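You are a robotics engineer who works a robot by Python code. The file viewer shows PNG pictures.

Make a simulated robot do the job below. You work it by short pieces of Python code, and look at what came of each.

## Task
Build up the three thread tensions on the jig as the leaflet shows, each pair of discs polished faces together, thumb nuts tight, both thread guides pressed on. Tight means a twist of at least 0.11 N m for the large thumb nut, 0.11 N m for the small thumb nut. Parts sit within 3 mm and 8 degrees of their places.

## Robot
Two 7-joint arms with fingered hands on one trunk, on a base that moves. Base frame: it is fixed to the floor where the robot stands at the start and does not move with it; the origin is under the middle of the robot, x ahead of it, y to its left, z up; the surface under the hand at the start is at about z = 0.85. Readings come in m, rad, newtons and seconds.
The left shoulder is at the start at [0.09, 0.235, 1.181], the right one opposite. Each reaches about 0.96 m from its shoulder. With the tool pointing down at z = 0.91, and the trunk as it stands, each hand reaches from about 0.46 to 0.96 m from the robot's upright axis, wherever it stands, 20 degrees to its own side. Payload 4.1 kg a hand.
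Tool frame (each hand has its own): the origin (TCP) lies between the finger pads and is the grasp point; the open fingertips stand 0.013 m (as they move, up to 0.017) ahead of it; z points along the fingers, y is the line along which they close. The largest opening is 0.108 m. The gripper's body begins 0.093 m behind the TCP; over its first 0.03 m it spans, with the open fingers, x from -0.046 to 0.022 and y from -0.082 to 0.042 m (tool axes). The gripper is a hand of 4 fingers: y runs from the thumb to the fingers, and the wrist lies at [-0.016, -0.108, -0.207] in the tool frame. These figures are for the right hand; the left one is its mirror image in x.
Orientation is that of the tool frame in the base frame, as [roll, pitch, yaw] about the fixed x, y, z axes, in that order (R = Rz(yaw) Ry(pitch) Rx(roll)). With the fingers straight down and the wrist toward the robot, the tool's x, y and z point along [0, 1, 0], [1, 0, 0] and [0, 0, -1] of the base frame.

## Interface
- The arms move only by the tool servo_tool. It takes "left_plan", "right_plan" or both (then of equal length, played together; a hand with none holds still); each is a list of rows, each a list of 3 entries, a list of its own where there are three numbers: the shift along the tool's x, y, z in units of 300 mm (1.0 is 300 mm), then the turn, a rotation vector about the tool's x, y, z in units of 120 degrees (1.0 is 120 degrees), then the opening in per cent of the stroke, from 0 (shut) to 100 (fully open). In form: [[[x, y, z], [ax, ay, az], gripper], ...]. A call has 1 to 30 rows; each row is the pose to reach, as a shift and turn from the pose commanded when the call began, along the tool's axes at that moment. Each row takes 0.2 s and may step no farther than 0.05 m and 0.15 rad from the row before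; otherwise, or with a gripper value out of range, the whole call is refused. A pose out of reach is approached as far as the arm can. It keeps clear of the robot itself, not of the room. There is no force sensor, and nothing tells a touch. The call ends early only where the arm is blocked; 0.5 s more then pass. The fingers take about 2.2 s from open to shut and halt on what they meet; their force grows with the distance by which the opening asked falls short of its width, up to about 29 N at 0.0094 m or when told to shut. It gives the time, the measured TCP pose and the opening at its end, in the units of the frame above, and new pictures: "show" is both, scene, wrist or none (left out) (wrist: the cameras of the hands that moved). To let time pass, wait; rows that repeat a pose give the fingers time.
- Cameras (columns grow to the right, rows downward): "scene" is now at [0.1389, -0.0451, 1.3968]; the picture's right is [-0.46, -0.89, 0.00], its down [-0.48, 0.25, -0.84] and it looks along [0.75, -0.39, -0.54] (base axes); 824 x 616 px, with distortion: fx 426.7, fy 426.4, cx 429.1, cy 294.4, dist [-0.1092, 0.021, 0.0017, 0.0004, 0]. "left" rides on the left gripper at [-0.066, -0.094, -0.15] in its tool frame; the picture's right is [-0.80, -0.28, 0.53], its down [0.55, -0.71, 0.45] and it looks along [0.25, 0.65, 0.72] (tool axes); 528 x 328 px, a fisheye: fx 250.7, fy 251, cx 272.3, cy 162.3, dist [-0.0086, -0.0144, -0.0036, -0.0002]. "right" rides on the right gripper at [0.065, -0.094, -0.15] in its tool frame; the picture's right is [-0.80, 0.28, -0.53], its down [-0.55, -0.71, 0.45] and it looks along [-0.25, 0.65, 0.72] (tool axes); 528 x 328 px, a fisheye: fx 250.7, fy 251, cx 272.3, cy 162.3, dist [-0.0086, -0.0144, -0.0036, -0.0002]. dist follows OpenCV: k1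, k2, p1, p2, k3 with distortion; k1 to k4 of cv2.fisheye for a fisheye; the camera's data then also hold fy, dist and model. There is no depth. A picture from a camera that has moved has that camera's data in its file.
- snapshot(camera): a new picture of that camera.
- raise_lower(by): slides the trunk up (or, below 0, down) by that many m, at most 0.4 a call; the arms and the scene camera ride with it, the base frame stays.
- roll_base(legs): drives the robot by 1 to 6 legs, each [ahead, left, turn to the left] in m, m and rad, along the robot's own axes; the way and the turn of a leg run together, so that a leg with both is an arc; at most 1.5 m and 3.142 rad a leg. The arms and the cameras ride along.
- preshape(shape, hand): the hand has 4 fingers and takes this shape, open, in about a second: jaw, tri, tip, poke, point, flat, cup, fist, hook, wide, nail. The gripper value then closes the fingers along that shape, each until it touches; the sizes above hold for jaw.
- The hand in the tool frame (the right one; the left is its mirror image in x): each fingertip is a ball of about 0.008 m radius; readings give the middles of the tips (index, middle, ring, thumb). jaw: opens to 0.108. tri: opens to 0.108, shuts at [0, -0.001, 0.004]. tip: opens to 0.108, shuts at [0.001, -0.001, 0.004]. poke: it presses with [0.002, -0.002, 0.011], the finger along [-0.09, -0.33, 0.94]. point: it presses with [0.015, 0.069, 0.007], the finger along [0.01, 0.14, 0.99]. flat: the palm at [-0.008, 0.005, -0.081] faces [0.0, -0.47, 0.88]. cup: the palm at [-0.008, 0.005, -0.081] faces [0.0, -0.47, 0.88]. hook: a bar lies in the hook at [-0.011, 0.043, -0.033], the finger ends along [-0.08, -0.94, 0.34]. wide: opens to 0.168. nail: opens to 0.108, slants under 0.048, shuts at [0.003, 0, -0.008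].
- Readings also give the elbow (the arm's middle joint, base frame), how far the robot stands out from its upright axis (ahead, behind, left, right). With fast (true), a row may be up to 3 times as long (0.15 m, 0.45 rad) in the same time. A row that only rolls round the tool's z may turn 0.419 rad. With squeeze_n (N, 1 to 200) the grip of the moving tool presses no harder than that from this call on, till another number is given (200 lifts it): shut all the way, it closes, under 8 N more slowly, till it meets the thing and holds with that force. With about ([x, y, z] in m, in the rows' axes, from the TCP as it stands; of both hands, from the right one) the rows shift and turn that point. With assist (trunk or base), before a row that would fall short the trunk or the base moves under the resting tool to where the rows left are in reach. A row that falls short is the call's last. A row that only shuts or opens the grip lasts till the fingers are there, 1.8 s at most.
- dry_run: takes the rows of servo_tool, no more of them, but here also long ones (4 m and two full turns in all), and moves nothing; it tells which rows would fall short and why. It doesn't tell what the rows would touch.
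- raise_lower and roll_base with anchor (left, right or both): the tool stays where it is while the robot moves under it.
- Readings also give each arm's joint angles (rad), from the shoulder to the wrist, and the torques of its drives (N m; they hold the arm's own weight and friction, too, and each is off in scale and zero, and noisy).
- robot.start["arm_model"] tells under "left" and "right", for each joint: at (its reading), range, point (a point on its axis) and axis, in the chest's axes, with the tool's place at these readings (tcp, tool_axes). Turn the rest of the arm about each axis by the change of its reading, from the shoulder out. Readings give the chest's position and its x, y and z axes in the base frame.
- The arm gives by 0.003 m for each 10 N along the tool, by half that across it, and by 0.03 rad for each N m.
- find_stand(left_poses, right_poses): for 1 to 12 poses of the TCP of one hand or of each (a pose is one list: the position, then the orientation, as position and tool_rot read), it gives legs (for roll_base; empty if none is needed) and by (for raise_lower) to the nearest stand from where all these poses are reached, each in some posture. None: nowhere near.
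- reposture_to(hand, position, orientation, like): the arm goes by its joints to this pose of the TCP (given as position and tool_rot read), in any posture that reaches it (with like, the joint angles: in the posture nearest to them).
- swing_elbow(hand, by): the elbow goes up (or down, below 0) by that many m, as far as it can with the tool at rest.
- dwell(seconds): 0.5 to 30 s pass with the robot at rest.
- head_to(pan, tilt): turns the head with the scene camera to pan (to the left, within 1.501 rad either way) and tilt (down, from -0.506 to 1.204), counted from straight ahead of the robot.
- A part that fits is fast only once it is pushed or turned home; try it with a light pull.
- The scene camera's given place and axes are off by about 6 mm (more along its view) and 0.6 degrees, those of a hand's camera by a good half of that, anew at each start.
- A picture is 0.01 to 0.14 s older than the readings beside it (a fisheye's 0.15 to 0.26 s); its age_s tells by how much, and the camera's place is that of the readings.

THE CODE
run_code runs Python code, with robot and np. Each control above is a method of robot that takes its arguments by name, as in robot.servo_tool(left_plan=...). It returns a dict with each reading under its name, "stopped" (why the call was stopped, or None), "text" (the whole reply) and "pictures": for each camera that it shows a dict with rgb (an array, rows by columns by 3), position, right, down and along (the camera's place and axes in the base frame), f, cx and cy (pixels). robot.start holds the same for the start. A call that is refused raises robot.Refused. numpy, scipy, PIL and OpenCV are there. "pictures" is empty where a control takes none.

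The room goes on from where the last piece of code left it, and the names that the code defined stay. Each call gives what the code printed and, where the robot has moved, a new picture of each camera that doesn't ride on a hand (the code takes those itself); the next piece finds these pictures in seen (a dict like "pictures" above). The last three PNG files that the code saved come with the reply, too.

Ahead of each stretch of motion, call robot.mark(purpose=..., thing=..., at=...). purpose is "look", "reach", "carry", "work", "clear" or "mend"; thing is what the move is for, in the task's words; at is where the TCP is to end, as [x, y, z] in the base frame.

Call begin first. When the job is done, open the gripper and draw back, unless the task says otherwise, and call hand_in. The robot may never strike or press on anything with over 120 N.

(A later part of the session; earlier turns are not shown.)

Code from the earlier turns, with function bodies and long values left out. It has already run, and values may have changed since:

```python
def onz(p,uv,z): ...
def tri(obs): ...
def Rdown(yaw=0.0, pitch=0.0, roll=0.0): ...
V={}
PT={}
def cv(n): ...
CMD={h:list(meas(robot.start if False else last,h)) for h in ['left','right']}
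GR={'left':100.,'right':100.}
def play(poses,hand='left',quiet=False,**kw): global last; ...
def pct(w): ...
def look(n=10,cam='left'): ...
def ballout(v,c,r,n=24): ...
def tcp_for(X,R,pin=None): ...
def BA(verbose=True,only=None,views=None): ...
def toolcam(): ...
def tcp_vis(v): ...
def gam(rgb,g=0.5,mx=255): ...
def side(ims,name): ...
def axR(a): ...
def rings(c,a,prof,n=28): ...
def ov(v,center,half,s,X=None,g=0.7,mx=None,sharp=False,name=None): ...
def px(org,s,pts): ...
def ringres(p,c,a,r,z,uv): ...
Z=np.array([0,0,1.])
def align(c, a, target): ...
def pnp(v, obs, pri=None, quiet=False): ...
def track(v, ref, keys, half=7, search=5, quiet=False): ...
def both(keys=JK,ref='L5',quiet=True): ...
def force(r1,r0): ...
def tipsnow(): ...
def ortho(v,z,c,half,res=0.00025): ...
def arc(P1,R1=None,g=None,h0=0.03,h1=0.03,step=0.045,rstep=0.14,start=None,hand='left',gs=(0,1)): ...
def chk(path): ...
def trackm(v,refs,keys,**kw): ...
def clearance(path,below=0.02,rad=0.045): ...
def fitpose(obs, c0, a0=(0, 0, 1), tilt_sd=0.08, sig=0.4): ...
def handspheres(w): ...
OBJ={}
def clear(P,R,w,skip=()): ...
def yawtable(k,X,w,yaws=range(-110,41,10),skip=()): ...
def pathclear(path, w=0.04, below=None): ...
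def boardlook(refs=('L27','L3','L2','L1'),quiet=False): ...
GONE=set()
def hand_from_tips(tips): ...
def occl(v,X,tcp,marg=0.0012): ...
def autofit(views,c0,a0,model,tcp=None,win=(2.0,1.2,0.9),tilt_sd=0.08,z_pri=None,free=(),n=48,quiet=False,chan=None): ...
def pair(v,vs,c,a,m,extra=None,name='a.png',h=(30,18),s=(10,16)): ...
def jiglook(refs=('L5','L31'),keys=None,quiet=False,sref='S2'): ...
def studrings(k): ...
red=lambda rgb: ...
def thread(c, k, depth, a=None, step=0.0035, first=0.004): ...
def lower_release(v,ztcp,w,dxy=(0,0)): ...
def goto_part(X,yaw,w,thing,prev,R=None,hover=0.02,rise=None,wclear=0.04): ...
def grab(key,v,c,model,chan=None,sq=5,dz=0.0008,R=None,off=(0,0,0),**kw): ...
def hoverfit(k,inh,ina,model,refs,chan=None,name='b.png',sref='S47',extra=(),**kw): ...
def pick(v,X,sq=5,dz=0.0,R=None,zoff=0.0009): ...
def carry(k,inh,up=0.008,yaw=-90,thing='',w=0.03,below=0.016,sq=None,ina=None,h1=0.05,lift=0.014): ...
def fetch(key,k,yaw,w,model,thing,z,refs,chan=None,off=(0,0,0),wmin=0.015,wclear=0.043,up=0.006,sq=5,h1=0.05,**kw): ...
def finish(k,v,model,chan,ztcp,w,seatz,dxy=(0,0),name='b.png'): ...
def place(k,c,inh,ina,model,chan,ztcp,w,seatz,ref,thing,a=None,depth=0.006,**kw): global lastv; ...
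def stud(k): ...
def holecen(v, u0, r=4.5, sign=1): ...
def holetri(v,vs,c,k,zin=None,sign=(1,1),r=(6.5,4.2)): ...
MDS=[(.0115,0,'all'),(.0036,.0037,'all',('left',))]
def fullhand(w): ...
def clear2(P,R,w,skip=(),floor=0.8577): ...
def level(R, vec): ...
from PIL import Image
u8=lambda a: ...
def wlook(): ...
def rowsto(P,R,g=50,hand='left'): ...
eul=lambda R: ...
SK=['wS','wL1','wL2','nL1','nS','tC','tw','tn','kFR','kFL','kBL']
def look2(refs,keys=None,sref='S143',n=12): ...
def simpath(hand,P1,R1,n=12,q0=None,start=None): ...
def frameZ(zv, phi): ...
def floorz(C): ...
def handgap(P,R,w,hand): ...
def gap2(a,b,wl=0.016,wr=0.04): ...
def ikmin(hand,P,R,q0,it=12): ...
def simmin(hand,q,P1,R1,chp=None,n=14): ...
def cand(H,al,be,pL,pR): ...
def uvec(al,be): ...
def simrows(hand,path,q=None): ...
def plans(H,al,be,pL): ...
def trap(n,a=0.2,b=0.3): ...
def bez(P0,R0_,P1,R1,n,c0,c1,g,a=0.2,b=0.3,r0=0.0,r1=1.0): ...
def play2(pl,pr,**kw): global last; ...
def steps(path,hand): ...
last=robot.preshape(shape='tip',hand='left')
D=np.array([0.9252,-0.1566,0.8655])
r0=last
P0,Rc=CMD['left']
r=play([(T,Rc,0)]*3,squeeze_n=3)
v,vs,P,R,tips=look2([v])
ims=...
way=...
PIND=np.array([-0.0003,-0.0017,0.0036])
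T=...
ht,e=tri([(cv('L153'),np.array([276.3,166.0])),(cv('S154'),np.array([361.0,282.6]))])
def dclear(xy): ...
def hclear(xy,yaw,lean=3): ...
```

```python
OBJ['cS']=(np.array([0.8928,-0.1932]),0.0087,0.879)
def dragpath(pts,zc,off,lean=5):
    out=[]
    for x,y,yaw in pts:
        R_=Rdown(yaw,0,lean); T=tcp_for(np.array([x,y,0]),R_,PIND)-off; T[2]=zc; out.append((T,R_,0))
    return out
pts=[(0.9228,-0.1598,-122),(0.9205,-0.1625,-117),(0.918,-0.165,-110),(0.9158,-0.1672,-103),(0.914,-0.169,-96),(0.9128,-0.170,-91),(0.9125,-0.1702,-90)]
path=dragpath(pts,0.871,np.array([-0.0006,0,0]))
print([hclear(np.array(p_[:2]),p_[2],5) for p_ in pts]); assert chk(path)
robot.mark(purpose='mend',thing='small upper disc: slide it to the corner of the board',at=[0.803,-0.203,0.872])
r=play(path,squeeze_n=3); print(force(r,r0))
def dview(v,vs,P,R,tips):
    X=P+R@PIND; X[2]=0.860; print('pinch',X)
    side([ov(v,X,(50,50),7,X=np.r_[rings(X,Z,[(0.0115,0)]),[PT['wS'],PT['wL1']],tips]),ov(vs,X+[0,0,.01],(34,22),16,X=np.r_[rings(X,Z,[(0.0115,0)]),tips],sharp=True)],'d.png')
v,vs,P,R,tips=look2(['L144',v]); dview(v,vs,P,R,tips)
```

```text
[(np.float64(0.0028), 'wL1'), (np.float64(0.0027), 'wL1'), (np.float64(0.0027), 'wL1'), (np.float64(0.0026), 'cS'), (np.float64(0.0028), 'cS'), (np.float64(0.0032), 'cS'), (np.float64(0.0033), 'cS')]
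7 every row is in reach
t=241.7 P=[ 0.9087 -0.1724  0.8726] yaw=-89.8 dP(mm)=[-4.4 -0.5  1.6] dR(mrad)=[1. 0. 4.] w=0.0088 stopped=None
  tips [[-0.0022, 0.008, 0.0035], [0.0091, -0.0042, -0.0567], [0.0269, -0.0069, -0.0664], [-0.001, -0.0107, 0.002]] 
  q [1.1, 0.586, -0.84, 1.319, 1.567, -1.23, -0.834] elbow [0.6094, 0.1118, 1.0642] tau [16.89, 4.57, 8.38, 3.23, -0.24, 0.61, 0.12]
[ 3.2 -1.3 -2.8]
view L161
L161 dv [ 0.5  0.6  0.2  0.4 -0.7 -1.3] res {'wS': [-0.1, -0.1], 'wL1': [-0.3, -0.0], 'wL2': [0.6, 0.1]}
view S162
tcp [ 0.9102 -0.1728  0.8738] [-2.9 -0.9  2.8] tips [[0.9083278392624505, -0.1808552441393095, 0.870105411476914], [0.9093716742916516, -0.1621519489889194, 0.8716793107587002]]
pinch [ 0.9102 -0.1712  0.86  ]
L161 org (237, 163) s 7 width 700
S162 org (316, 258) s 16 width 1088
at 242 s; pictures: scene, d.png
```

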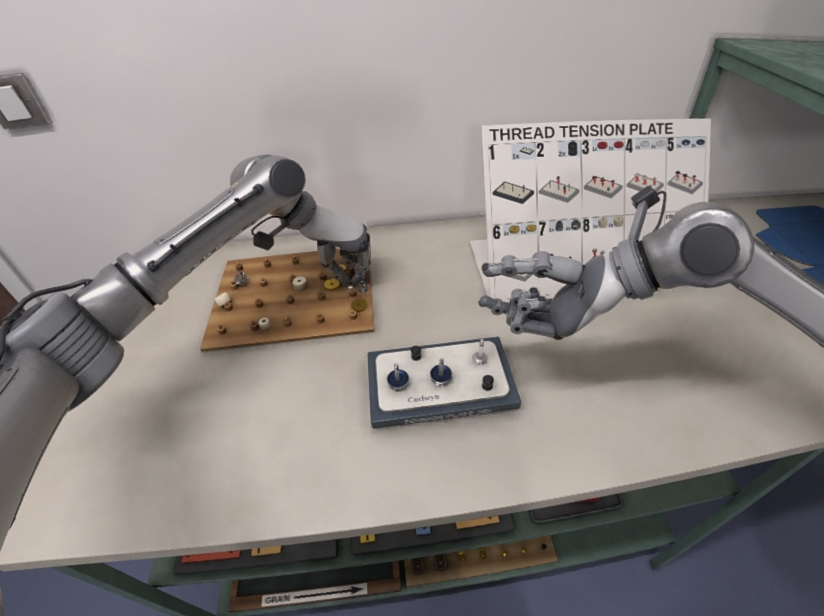

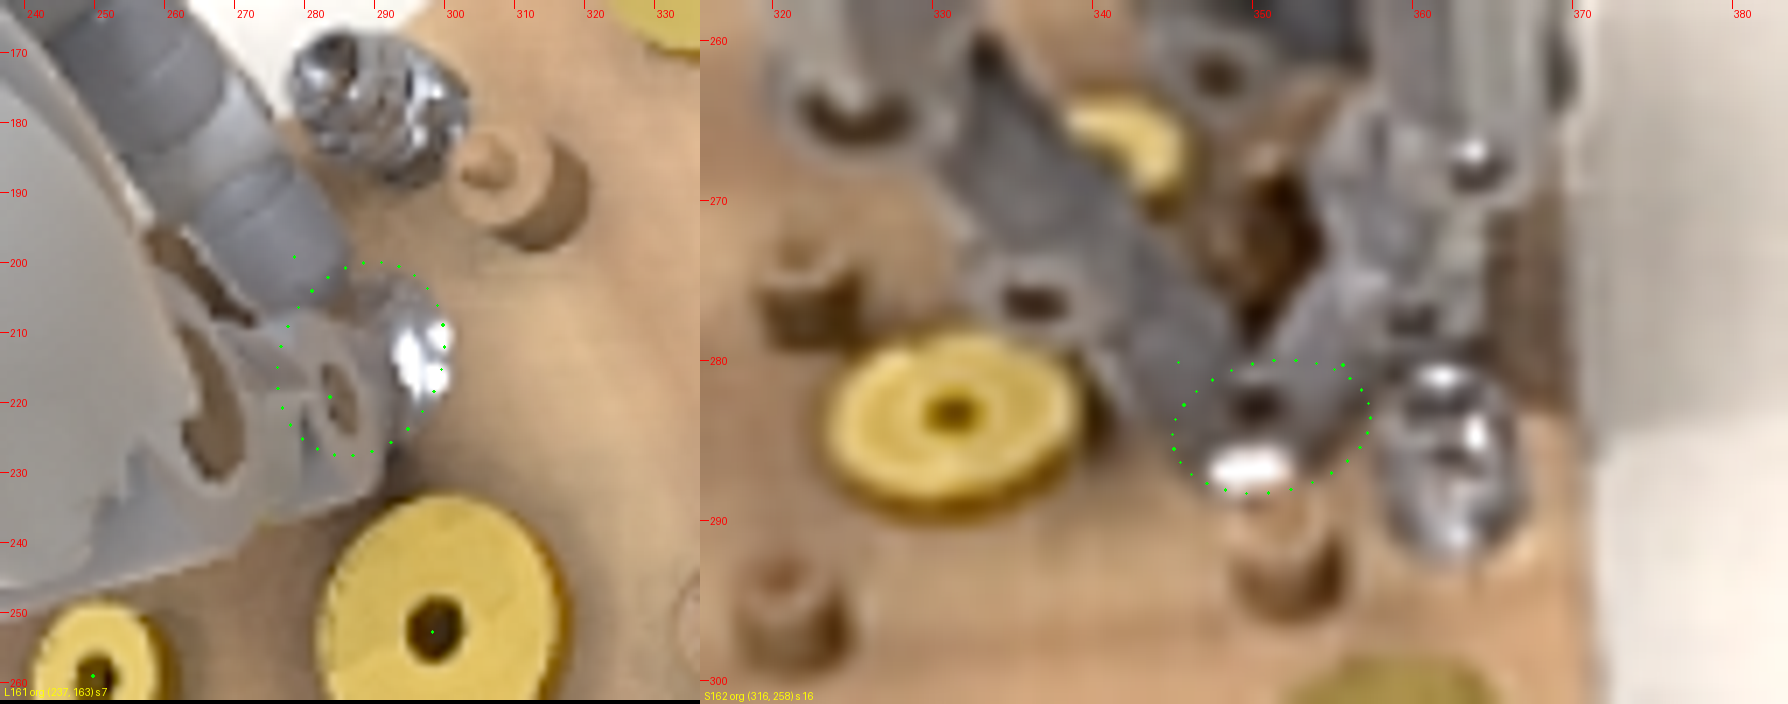

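```python
us,_=holecen(vs,(350.2,282.9),2.4,-1); h=onz(cv(vs),us,0.8635)[0]; print(h,(R.T@(h-P)*1000).round(1))
PIND=np.array([-0.0018,-0.0025,0.0036])
pts=[(0.9085,-0.1692,-82),(0.907,-0.1685,-74),(0.9055,-0.1675,-66),(0.9035,-0.166,-58),(0.901,-0.164,-50),(0.8975,-0.161,-45),(0.8935,-0.1577,-42),(0.888,-0.1535,-40),(0.882,-0.1495,-39),(0.876,-0.1473,-38),(0.873,-0.147,-38)]
path=dragpath(pts,0.871,np.array([-0.0015,-0.0005,0]))
print([(round(float(hclear(np.array(p_[:2]),p_[2],5)[0]*1000),1),round(float(dclear(np.array(p_[:2]))[0]*1000),1)) for p_ in pts]); assert chk(path) and steps(path,'left')[1]<0.15
r=play(path,squeeze_n=3); print(force(r,r0))
v,vs,P,R,tips=look2(['L126','L132',v]); dview(v,vs,P,R,tips)
```

```text
[ 0.91   -0.1695  0.8635] [-1.1 -3.4 10.2]
[(3.8, 8.1), (3.9, 7.6), (4.1, 6.8), (4.0, 5.7), (4.4, 4.5), (4.8, 3.2), (6.1, 2.6), (6.1, 3.6), (5.8, 6.6), (7.5, 10.4), (6.9, 10.7)]
11 every row is in reach
t=244.4 P=[ 0.8756 -0.1457  0.8729] yaw=-37.9 dP(mm)=[-1.8  1.2  1.9] dR(mrad)=[-4. -4.  1.] w=0.0078 stopped=None
  tips [[-0.0016, 0.0074, 0.0036], [0.0091, -0.0042, -0.0567], [0.0269, -0.0069, -0.0664], [-0.0009, -0.0114, 0.0031]] 
  q [0.892, 0.695, -0.883, 1.808, 0.787, -1.196, 0.449] elbow [0.5562, 0.1696, 1.0132] tau [14.51, 3.83, 8.39, 2.74, -0.52, 0.35, 0.21]
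[ 6.5 -1.3 -4.9]
view L163
few points {'wL2': array([330.6135, 171.36  ])}
view S164
tcp [ 0.8766 -0.146   0.8727] [-0.7  0.9  1.7] tips [[0.8816803606560812, -0.1515737011987471, 0.869043558095927], [0.867283011902438, -0.13946233315910825, 0.8695030285241163]]
pinch [ 0.8738 -0.1456  0.86  ]
L163 org (238, 163) s 7 width 700
S164 org (301, 272) s 16 width 1088
at 244 s; pictures: scene, d.png
```

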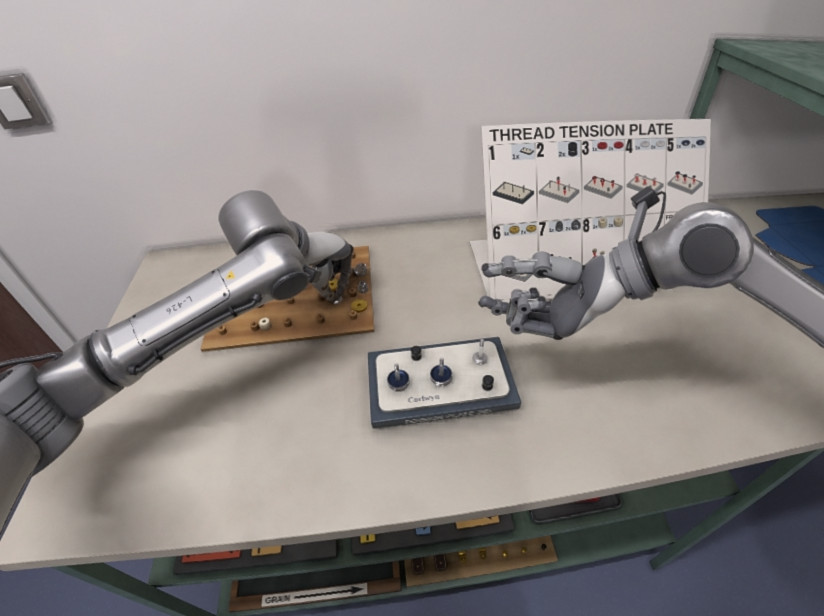

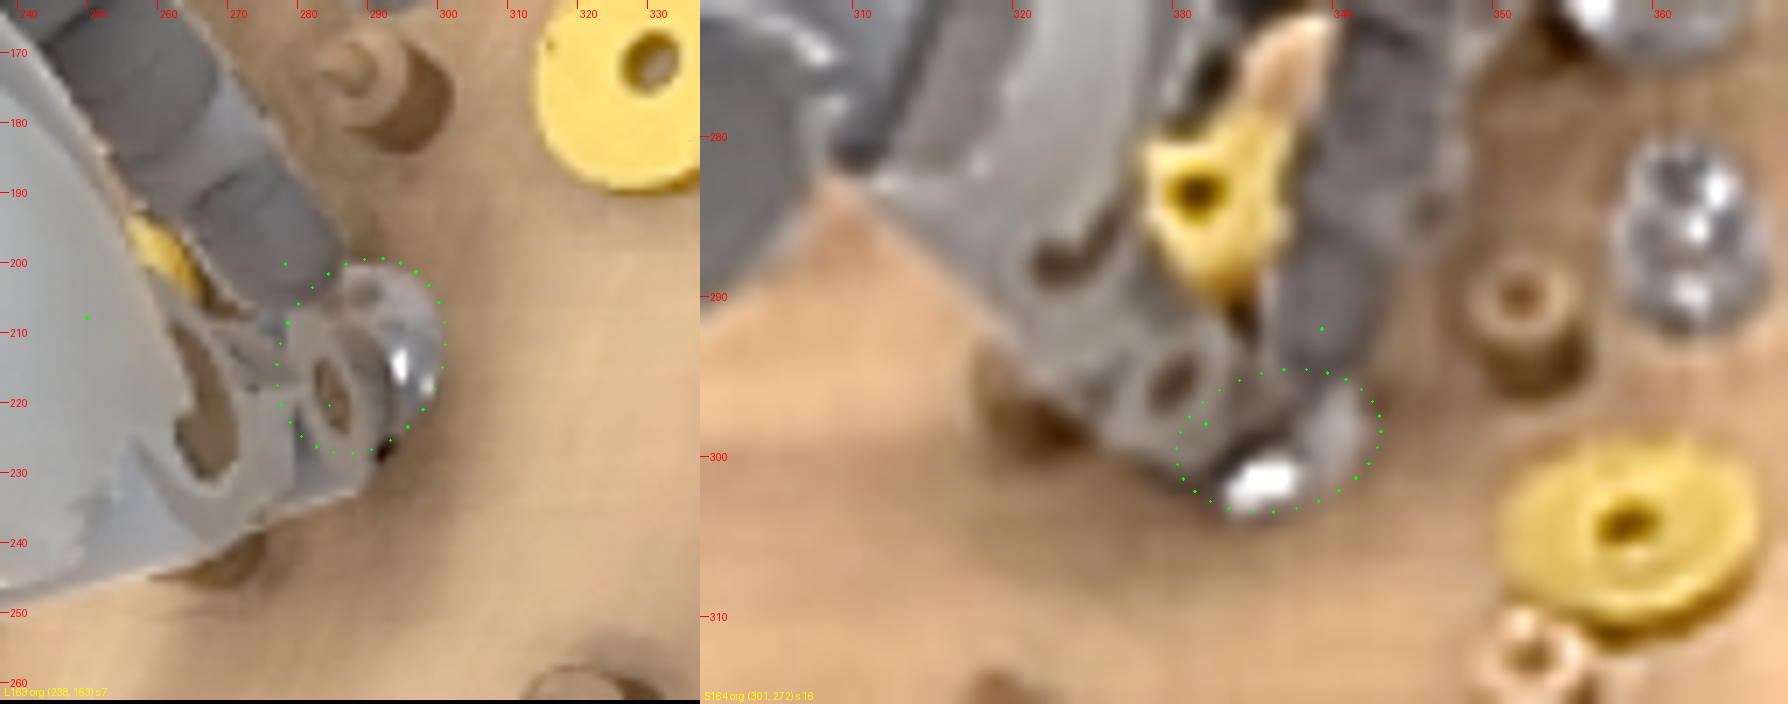

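```python
pts=[(0.868,-0.1465,-37),(0.859,-0.146,-35),(0.848,-0.1468,-33),(0.837,-0.148,-32),(0.826,-0.1485,-32),(0.816,-0.148,-36),(0.8085,-0.151,-44),(0.8045,-0.158,-52),(0.803,-0.167,-56),(0.803,-0.177,-54),(0.803,-0.186,-49),(0.803,-0.193,-45),(0.803,-0.197,-44),(0.803,-0.198,-44)]
path=dragpath(pts,0.8712,np.array([-0.0005,0.0005,0]))
print([(round(float(hclear(np.array(p_[:2]),p_[2],5)[0]*1000),1),round(float(dclear(np.array(p_[:2]))[0]*1000),1)) for p_ in pts], simrows('left',path)[1:]); assert chk(path) and steps(path,'left')[1]<0.15
print(min(gap2(a,(*CMD['right'],0)) for a in path))
r=play(path,squeeze_n=3); print(force(r,r0))
v,vs,P,R,tips=look2(['L126','L132',v]); dview(v,vs,P,R,tips)
Image.fromarray(u8(V[v]['rgb'])).resize((1056,656),Image.LANCZOS).save('a.png')
```

```text
[(7.0, 11.8), (8.9, 15.1), (7.0, 13.1), (6.9, 12.0), (8.1, 9.8), (7.6, 10.5), (3.1, 13.4), (0.4, 10.8), (0.0, 7.2), (2.6, 5.2), (7.7, 7.0), (12.7, 10.3), (16.1, 12.7), (16.9, 13.4)] (np.float64(4.780341876935625e-16), np.float64(0.5132552437323552), np.float64(0.5323110396608333), np.float64(0.9940977277578951), array([0.5552, 0.1586, 0.9966]), array([ 0.7272, -0.1253,  1.0788]))
14 every row is in reach
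0.1465510610675048
t=247.4 P=[ 0.8031 -0.1988  0.8725] yaw=-44.1 dP(mm)=[-3.2  0.4  1.3] dR(mrad)=[-3. -1. -2.] w=0.0073 stopped=None
  tips [[-0.0014, 0.0081, 0.003], [0.0091, -0.0042, -0.0567], [0.0269, -0.0069, -0.0664], [-0.0009, -0.0114, 0.0031]] 
  q [0.855, 0.661, -0.93, 2.005, 0.724, -1.281, 0.522] elbow [0.5531, 0.164, 0.9957] tau [12.83, 1.87, 7.43, 3.49, -0.41, 0.32, 0.2]
[ 5.4 -3.  -5.7]
view L165
L165 dv [ 1.3  0.8  0.1  0.4 -0.2 -0.2] res {'nL1': [-0.1, -0.4], 'wL1': [0.1, 0.4]}
view S166
tcp [ 0.8046 -0.1981  0.8743] [-1.7  1.   3.1] tips [[0.8096278531579556, -0.20457651931488818, 0.8711945070704602], [0.7959731561628722, -0.19064614527326132, 0.8711318250727926]]
pinch [ 0.8018 -0.1975  0.86  ]
L165 org (239, 163) s 7 width 700
S166 org (330, 300) s 16 width 1088
at 247 s; pictures: scene, d.png, a.png
```

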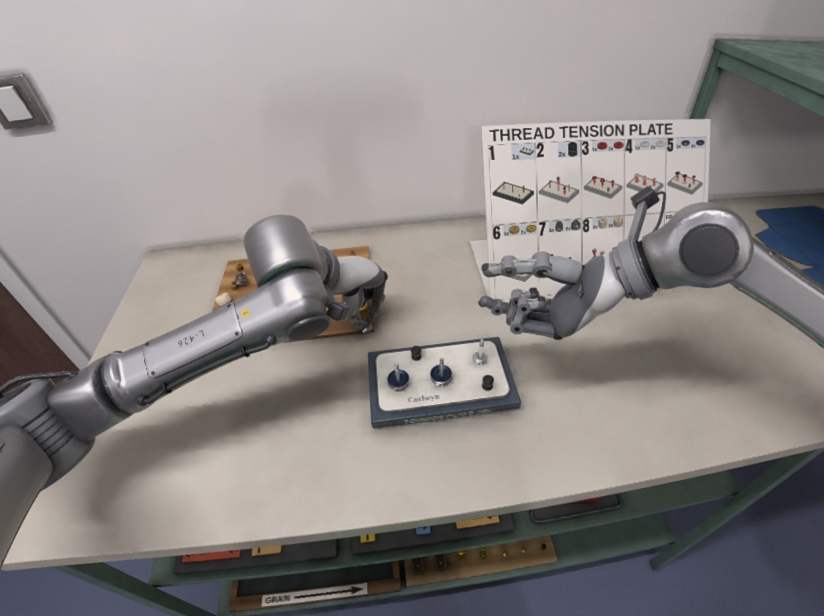

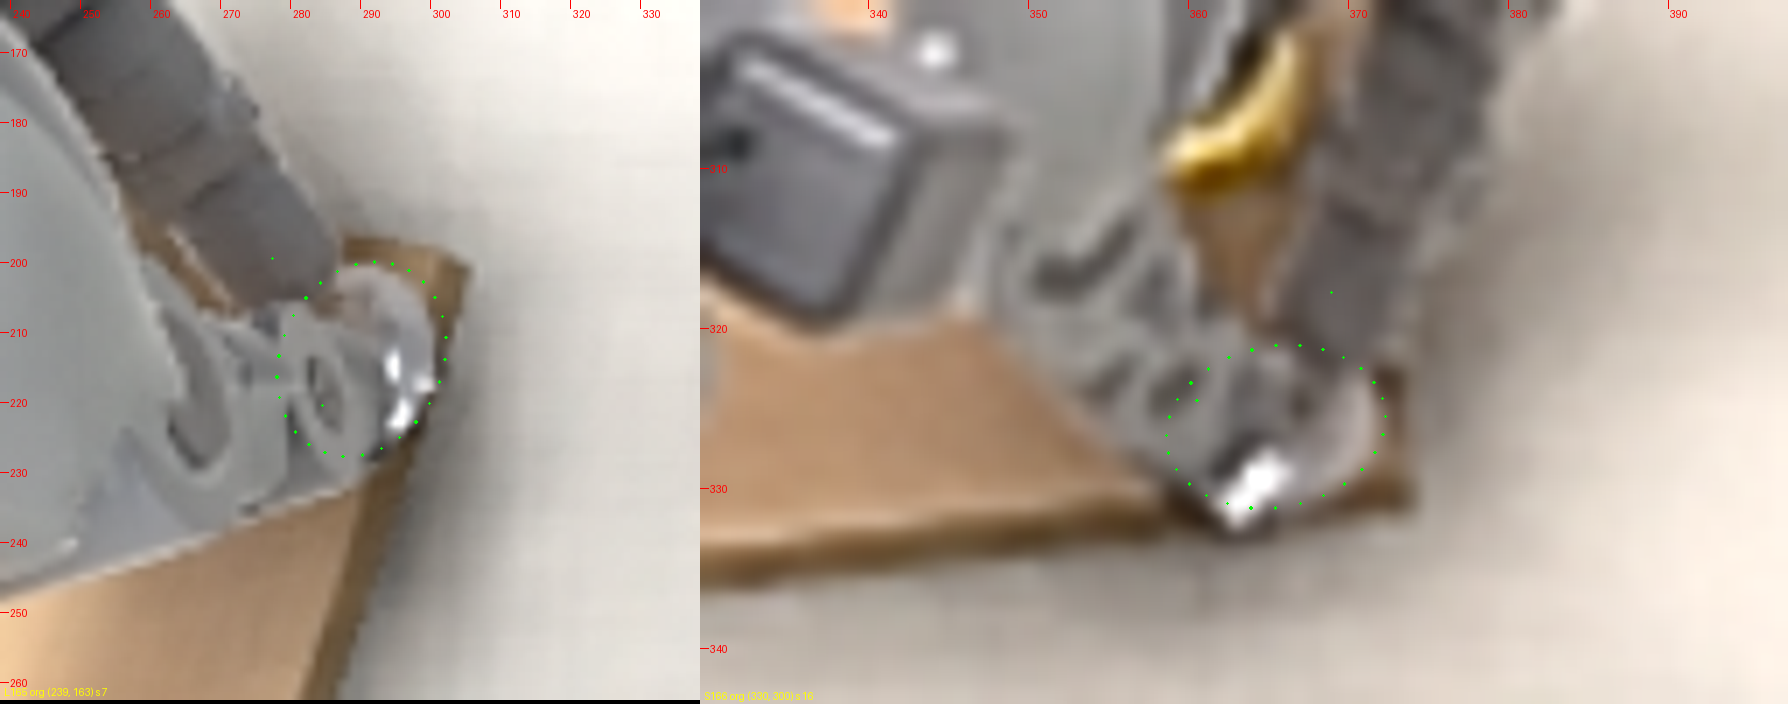

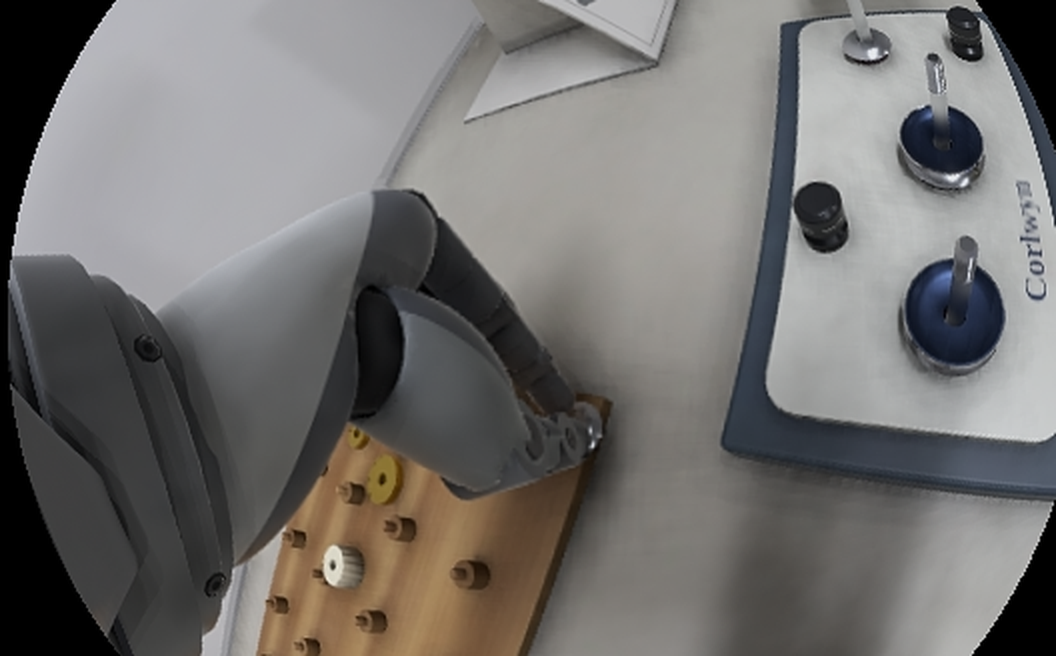

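```python
P0,Rc=CMD['left']; dxy=np.array([-0.0012,-0.0080,0])
path=[(P0+dxy*s,Rc,0) for s in (0.3,0.7,0.95,1.0)]+[(P0+dxy+[0,0,dz],Rc,0) for dz in (0.003,0.008)]
Rn=Rdown(-43,0,0); T=P0+dxy+[-0.001,0,0.011]
path+=[(T,Rn,pct(0.034)),(T,Rn,pct(0.034))]
r=play(path,squeeze_n=3)
def look3(refs,keys,sref='S143'):
    v=look(12); o=trackm(v,list(refs),keys); print(list(o))
    pnp(v,o,pri=np.r_[[.002]*3,[.002]*3])
    vs=look(6,'scene'); pnp(vs,track(vs,sref,[k for k in SK if k not in GONE],5,3),quiet=True)
    P,R=tcp_vis(v); tips=P+np.array(last['left_fingertips'])[[0,3]]@R.T; print('tcp',P,((P-CMD['left'][0])*1000).round(1),'tips',tips.round(4).tolist())
    return v,vs,P,R,tips
v,vs,P,R,tips=look3(['L31','L5','L165'],['wL1','nL1','tC','tw','tn','kFL','kBL'])
X=np.array([0.8007,-0.205,0.860])
side([ov(v,X,(50,50),7,X=np.r_[rings(X,Z,[(0.0115,0)]),[PT['cFR']],tips]),ov(vs,X+[0,0,.01],(34,22),16,X=np.r_[rings(X,Z,[(0.0115,0)]),tips],sharp=True)],'d.png')
```

```text
t=250.2 P=[ 0.8015 -0.2072  0.8815] yaw=-43.0 dP(mm)=[-2.6 -0.  -0.7] dR(mrad)=[-5.  1.  1.] w=0.0343 stopped=None
  tips [[-0.0001, 0.025, 0.004], [0.0094, -0.0057, -0.0513], [0.0266, -0.0081, -0.0606], [0.0022, -0.0249, 0.0032]] 
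  q [0.866, 0.661, -0.899, 1.993, 0.806, -1.265, 0.548] elbow [0.5585, 0.16, 0.997] tau [14.21, 2.93, 9.76, 3.78, -0.96, 0.93, 0.12]
view L167
['wL1', 'nL1', 'tC', 'tw', 'tn', 'kBL', 'kFL']
L167 dv [-0.3  0.2 -1.1  0.3 -1.1 -1.1] res {'wL1': [-0.2, -0.3], 'nL1': [0.0, -0.1], 'tC': [-0.0, 0.2], 'tw': [-0.0, -0.0], 'tn': [-0.2, -0.2], 'kBL': [0.4, 0.7], 'kFL': [-0.1, -0.1]}
view S168
tcp [ 0.8019 -0.2066  0.8827] [-2.3  0.5  0.5] tips [[0.82, -0.2238, 0.8788], [0.7852, -0.188, 0.8794]]
L167 org (241, 167) s 7 width 700
S168 org (335, 300) s 16 width 1088
at 250 s; pictures: scene, d.png
```

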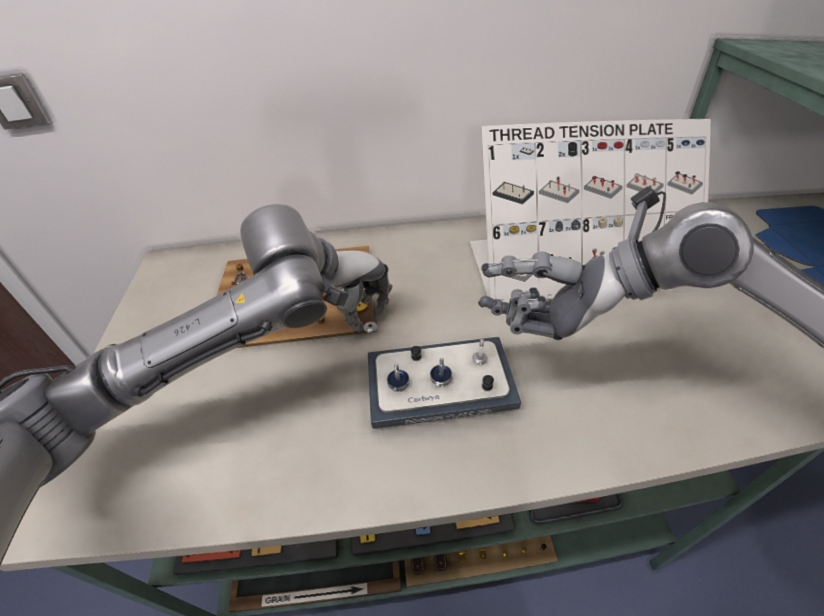

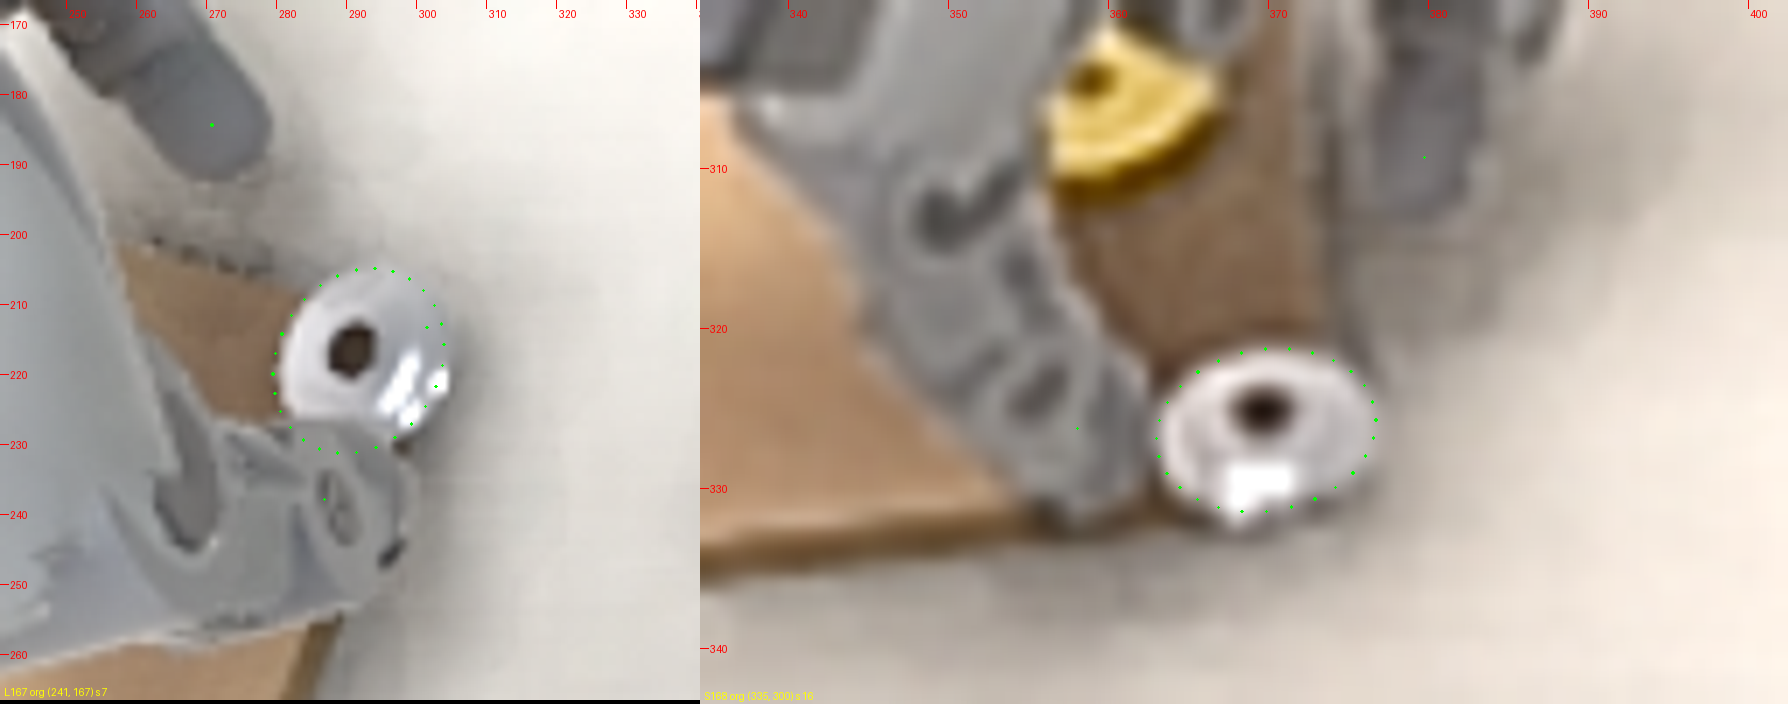

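```python
u1,_=holecen(v,(290.6,216.6),6,-1); us,_=holecen(vs,(369.6,325),3,-1); h,e=tri([(cv(v),u1),(cv(vs),us)]); print('disc',h,e)
D=np.r_[h[:2],0.863]; Tv=tcp_for(D,R,np.array([-0.0003,-0.0005,0.0035])); T=Tv-(P-CMD['left'][0]); T[2]=0.8657
robot.mark(purpose='mend',thing='small upper disc: pinch its rim',at=Tv.tolist())
Rc=CMD['left'][1]; g=GR['left']
r0=last; r=play([(np.r_[T[:2],z],Rc,g) for z in (0.877,0.871,0.8672,T[2],T[2])]); print(force(r,r0))
KK=['wL1','nL1','tC','tw','tn','kFL','kBL']
v,vs,P,R,tips=look3([v],KK)
X=h-[0,0,.0037]; print('disc in tool',(R.T@(X-P)*1000).round(1))
side([ov(v,X,(50,50),7,X=np.r_[rings(X,Z,[(0.0115,0)]),[PT['cFR']],tips]),ov(vs,X+[0,0,.01],(34,22),16,X=np.r_[rings(X,Z,[(0.0115,0)]),tips],sharp=True)],'d.png')
```

```text
disc [ 0.7982 -0.2054  0.8652] [array([-0.01, -0.02]), array([-0.01,  0.01])]
t=251.4 P=[ 0.7995 -0.2062  0.8654] yaw=-43.0 dP(mm)=[-1.6 -0.2 -0.3] dR(mrad)=[-5.  1.  1.] w=0.0343 stopped=None
  tips [[-0.0001, 0.025, 0.004], [0.0094, -0.0057, -0.0513], [0.0266, -0.0081, -0.0606], [0.0022, -0.0249, 0.0032]] 
  q [0.84, 0.656, -0.911, 1.984, 0.778, -1.244, 0.543] elbow [0.5482, 0.1617, 0.9882] tau [14.17, 2.41, 9.62, 3.98, -0.95, 0.9, 0.12]
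[-0.3 -0.1  0.1]
view L169
['wL1', 'nL1', 'tC', 'tw', 'tn', 'kBL']
L169 dv [-2.   0.6  0.7  0.9 -1.4 -2.2] res {'wL1': [-0.1, -0.0], 'nL1': [-0.1, -0.1], 'tC': [-0.0, 0.0], 'tw': [-0.0, 0.0], 'tn': [0.1, 0.1], 'kBL': [0.1, -0.0]}
view S170
tcp [ 0.799  -0.2061  0.8673] [-2.1 -0.1  1.6] tips [[0.8172, -0.2233, 0.8634], [0.7823, -0.1875, 0.864]]
disc in tool [ 0.  -1.   5.8]
L169 org (231, 160) s 7 width 700
S170 org (335, 300) s 16 width 1088
at 251 s; pictures: scene, d.png
```

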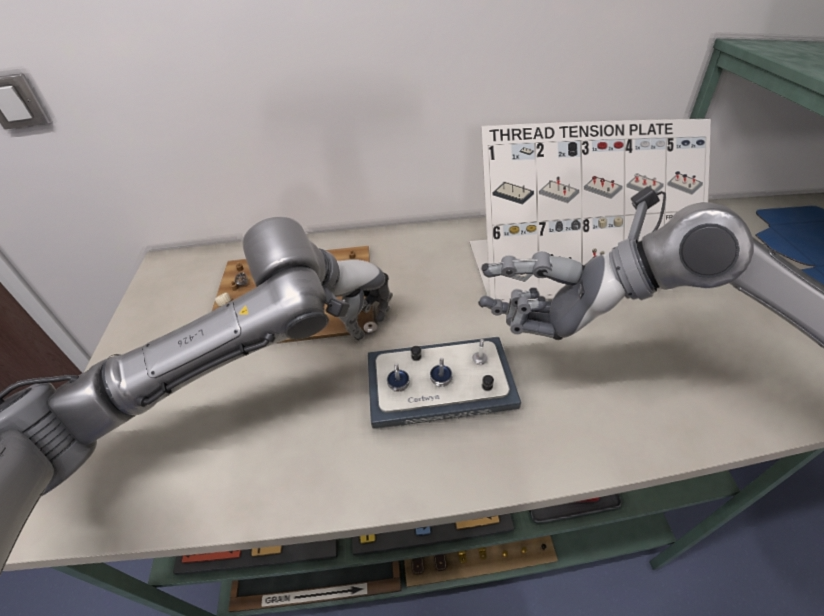

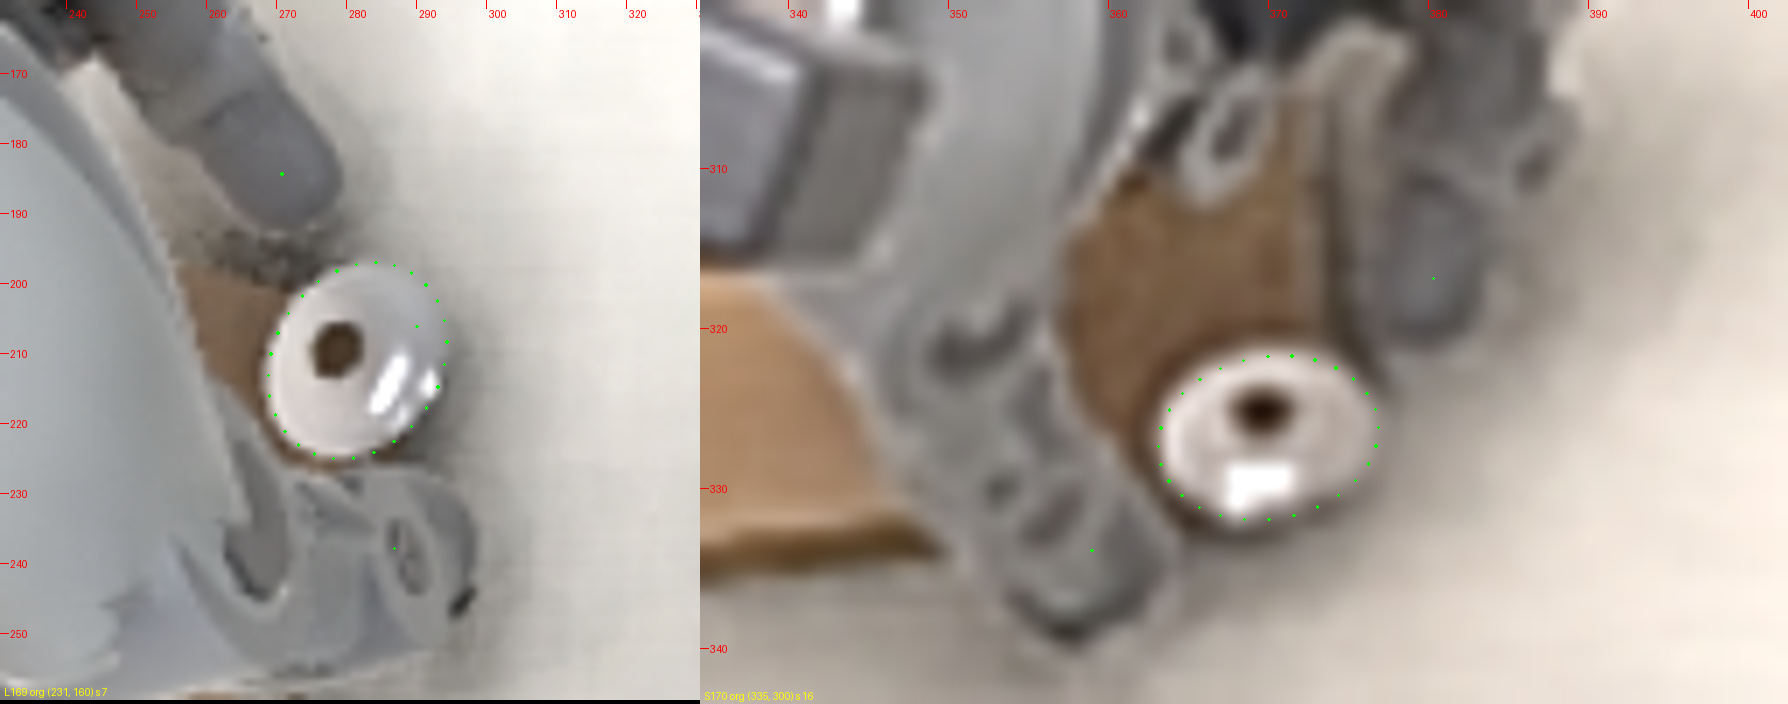

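```python
T=CMD['left'][0]+[0,0,-0.002]
r=play([(T,Rc,g),(T,Rc,0)],squeeze_n=4); print(force(r,r0))
v,vs,P,R,tips=look3([v],KK)
c2,a2,m=autofit([v,vs],X,Z,MDS,(P,R)); print('disc in tool',(R.T@(c2-P)*1000).round(1),R.T@a2)
side([ov(v,X,(50,50),7,X=np.r_[rings(c2,a2,[(0.0115,0)]),tips]),ov(vs,X+[0,0,.01],(34,22),16,X=np.r_[rings(c2,a2,[(0.0115,0)]),tips],sharp=True)],'d.png')
```

```text
t=252.9 P=[ 0.7987 -0.2048  0.8645] yaw=-43.0 dP(mm)=[-2.4  1.2  0.8] dR(mrad)=[-5.  1.  1.] w=0.0175 stopped=None
  tips [[-0.0017, 0.015, 0.0049], [0.0099, -0.004, -0.0552], [0.0268, -0.008, -0.0623], [0.0015, -0.0182, 0.0026]] 
  q [0.838, 0.656, -0.913, 1.984, 0.777, -1.243, 0.541] elbow [0.5485, 0.1605, 0.9882] tau [13.37, 3.43, 9.48, 4.3, -0.93, 0.78, 0.11]
[-1.   0.8  0.3]
view L171
['wL1', 'nL1', 'tw', 'tn', 'kBL']
L171 dv [-1.2  0.8  0.9  0.8 -1.  -4.1] res {'wL1': [0.0, -0.1], 'nL1': [-0.1, -0.0], 'tw': [0.1, 0.1], 'tn': [0.0, 0.1], 'kBL': [-0.0, -0.1]}
view S172
tcp [ 0.7995 -0.2057  0.8655] [-1.5  0.3  1.8] tips [[0.8093, -0.2172, 0.8607], [0.7873, -0.1922, 0.8629]]
fit [ 0.7967 -0.2047  0.8634] tilt [ 1.1 -2. ] rms 0.33 sd [0.5 0.1 0.7 0.7 1.1] n {('L171', 0): 25, ('L171', 1): 14, ('S172', 0): 18} model 
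disc in tool [-1.2 -2.8  2.1] [-0.015   0.0414 -0.999 ]
L171 org (230, 159) s 7 width 700
S172 org (335, 300) s 16 width 1088
at 253 s; pictures: scene, d.png
```

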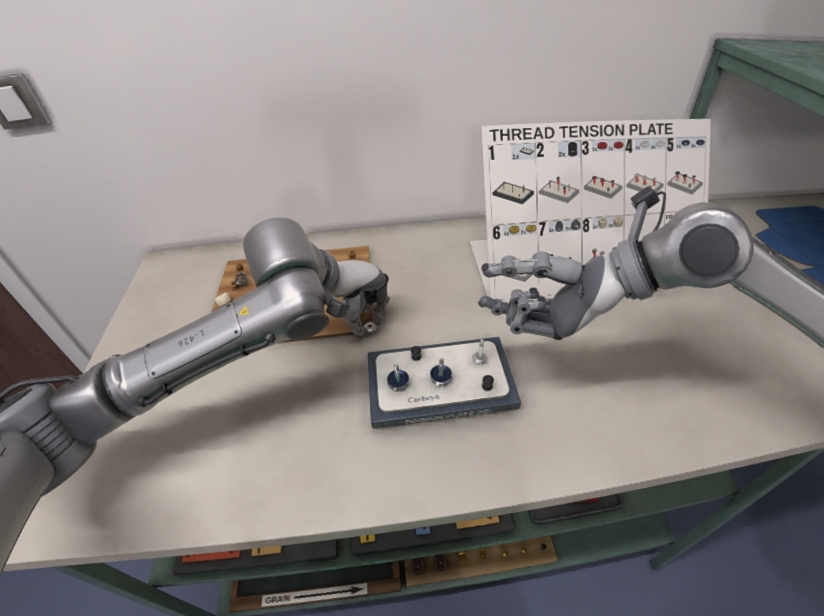

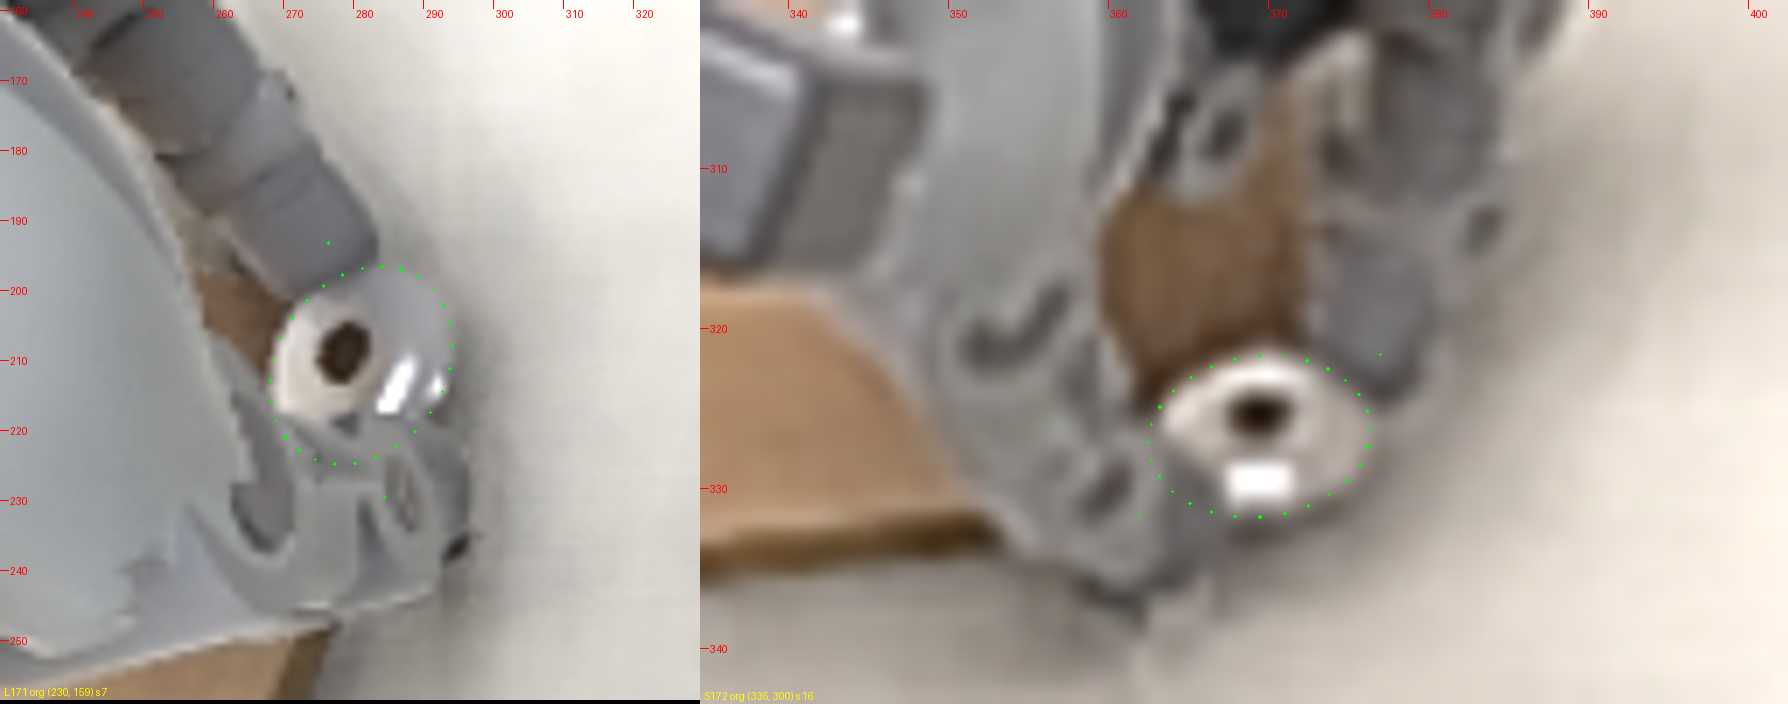

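```python
T=CMD['left'][0]
r=play([(T+[0,0,dz],Rc,0) for dz in (0.003,0.007,0.011,0.012,0.012)],squeeze_n=4)
v0=v; v,vs,P,R,tips=look3([v],KK)
c2,a2,m=autofit([v,vs],P+R@np.array([-0.0005,-0.0015,0.004]),Z,MDS,(P,R)); inhL=R.T@(c2-P); inaL=R.T@a2; print('disc in tool',(inhL*1000).round(1),inaL)
print(holecen(v0,(278.6,208.8),6,-1),holecen(v,(278.6,208.8),6,-1))
side([ov(v,c2,(50,50),7,X=np.r_[rings(c2,a2,[(0.0115,0)]),tips]),ov(vs,c2+[0,0,.01],(34,22),16,X=np.r_[rings(c2,a2,[(0.0115,0)]),tips],sharp=True)],'d.png')
```

```text
t=254.1 P=[ 0.7998 -0.2063  0.8767] yaw=-43.0 dP(mm)=[-1.3 -0.3  1. ] dR(mrad)=[-5.  1.  1.] w=0.0178 stopped=None
  tips [[-0.0006, 0.0149, 0.0042], [0.0087, -0.0034, -0.0574], [0.0273, -0.0077, -0.064], [0.0012, -0.0192, 0.0032]] 
  q [0.853, 0.663, -0.902, 1.998, 0.796, -1.262, 0.55] elbow [0.5523, 0.1616, 0.9906] tau [14.1, 3.67, 10.08, 3.75, -0.8, 0.91, 0.1]
view L173
['wL1', 'nL1', 'tC', 'tw', 'tn', 'kFL', 'kBL']
L173 dv [-1.4 -0.5 -0.9 -0.  -0.4 -1.7] res {'wL1': [-0.1, -0.0], 'nL1': [-0.0, -0.1], 'tC': [-0.1, -0.1], 'tw': [0.1, -0.1], 'tn': [0.0, 0.0], 'kFL': [-0.2, 0.3], 'kBL': [0.3, -0.0]}
view S174
tcp [ 0.7986 -0.2061  0.8767] [-2.4 -0.   1. ] tips [[0.8091, -0.2167, 0.8725], [0.7854, -0.1921, 0.8734]]
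fit [ 0.7951 -0.2048  0.8756] tilt [ 1.3 -2.5] rms 0.32 sd [0.5 0.1 0.7 0.6 1. ] n {('L173', 0): 23, ('L173', 1): 12, ('S174', 0): 21} model 
disc in tool [-1.5 -3.4  1.1] [-0.0191  0.0512 -0.9985]
(array([278.7948, 208.7984]), np.float64(4.088550185165963)) (array([278.8244, 208.9908]), np.float64(4.04943610030296))
L173 org (230, 160) s 7 width 700
S174 org (334, 296) s 16 width 1088
at 254 s; pictures: scene, d.png
```

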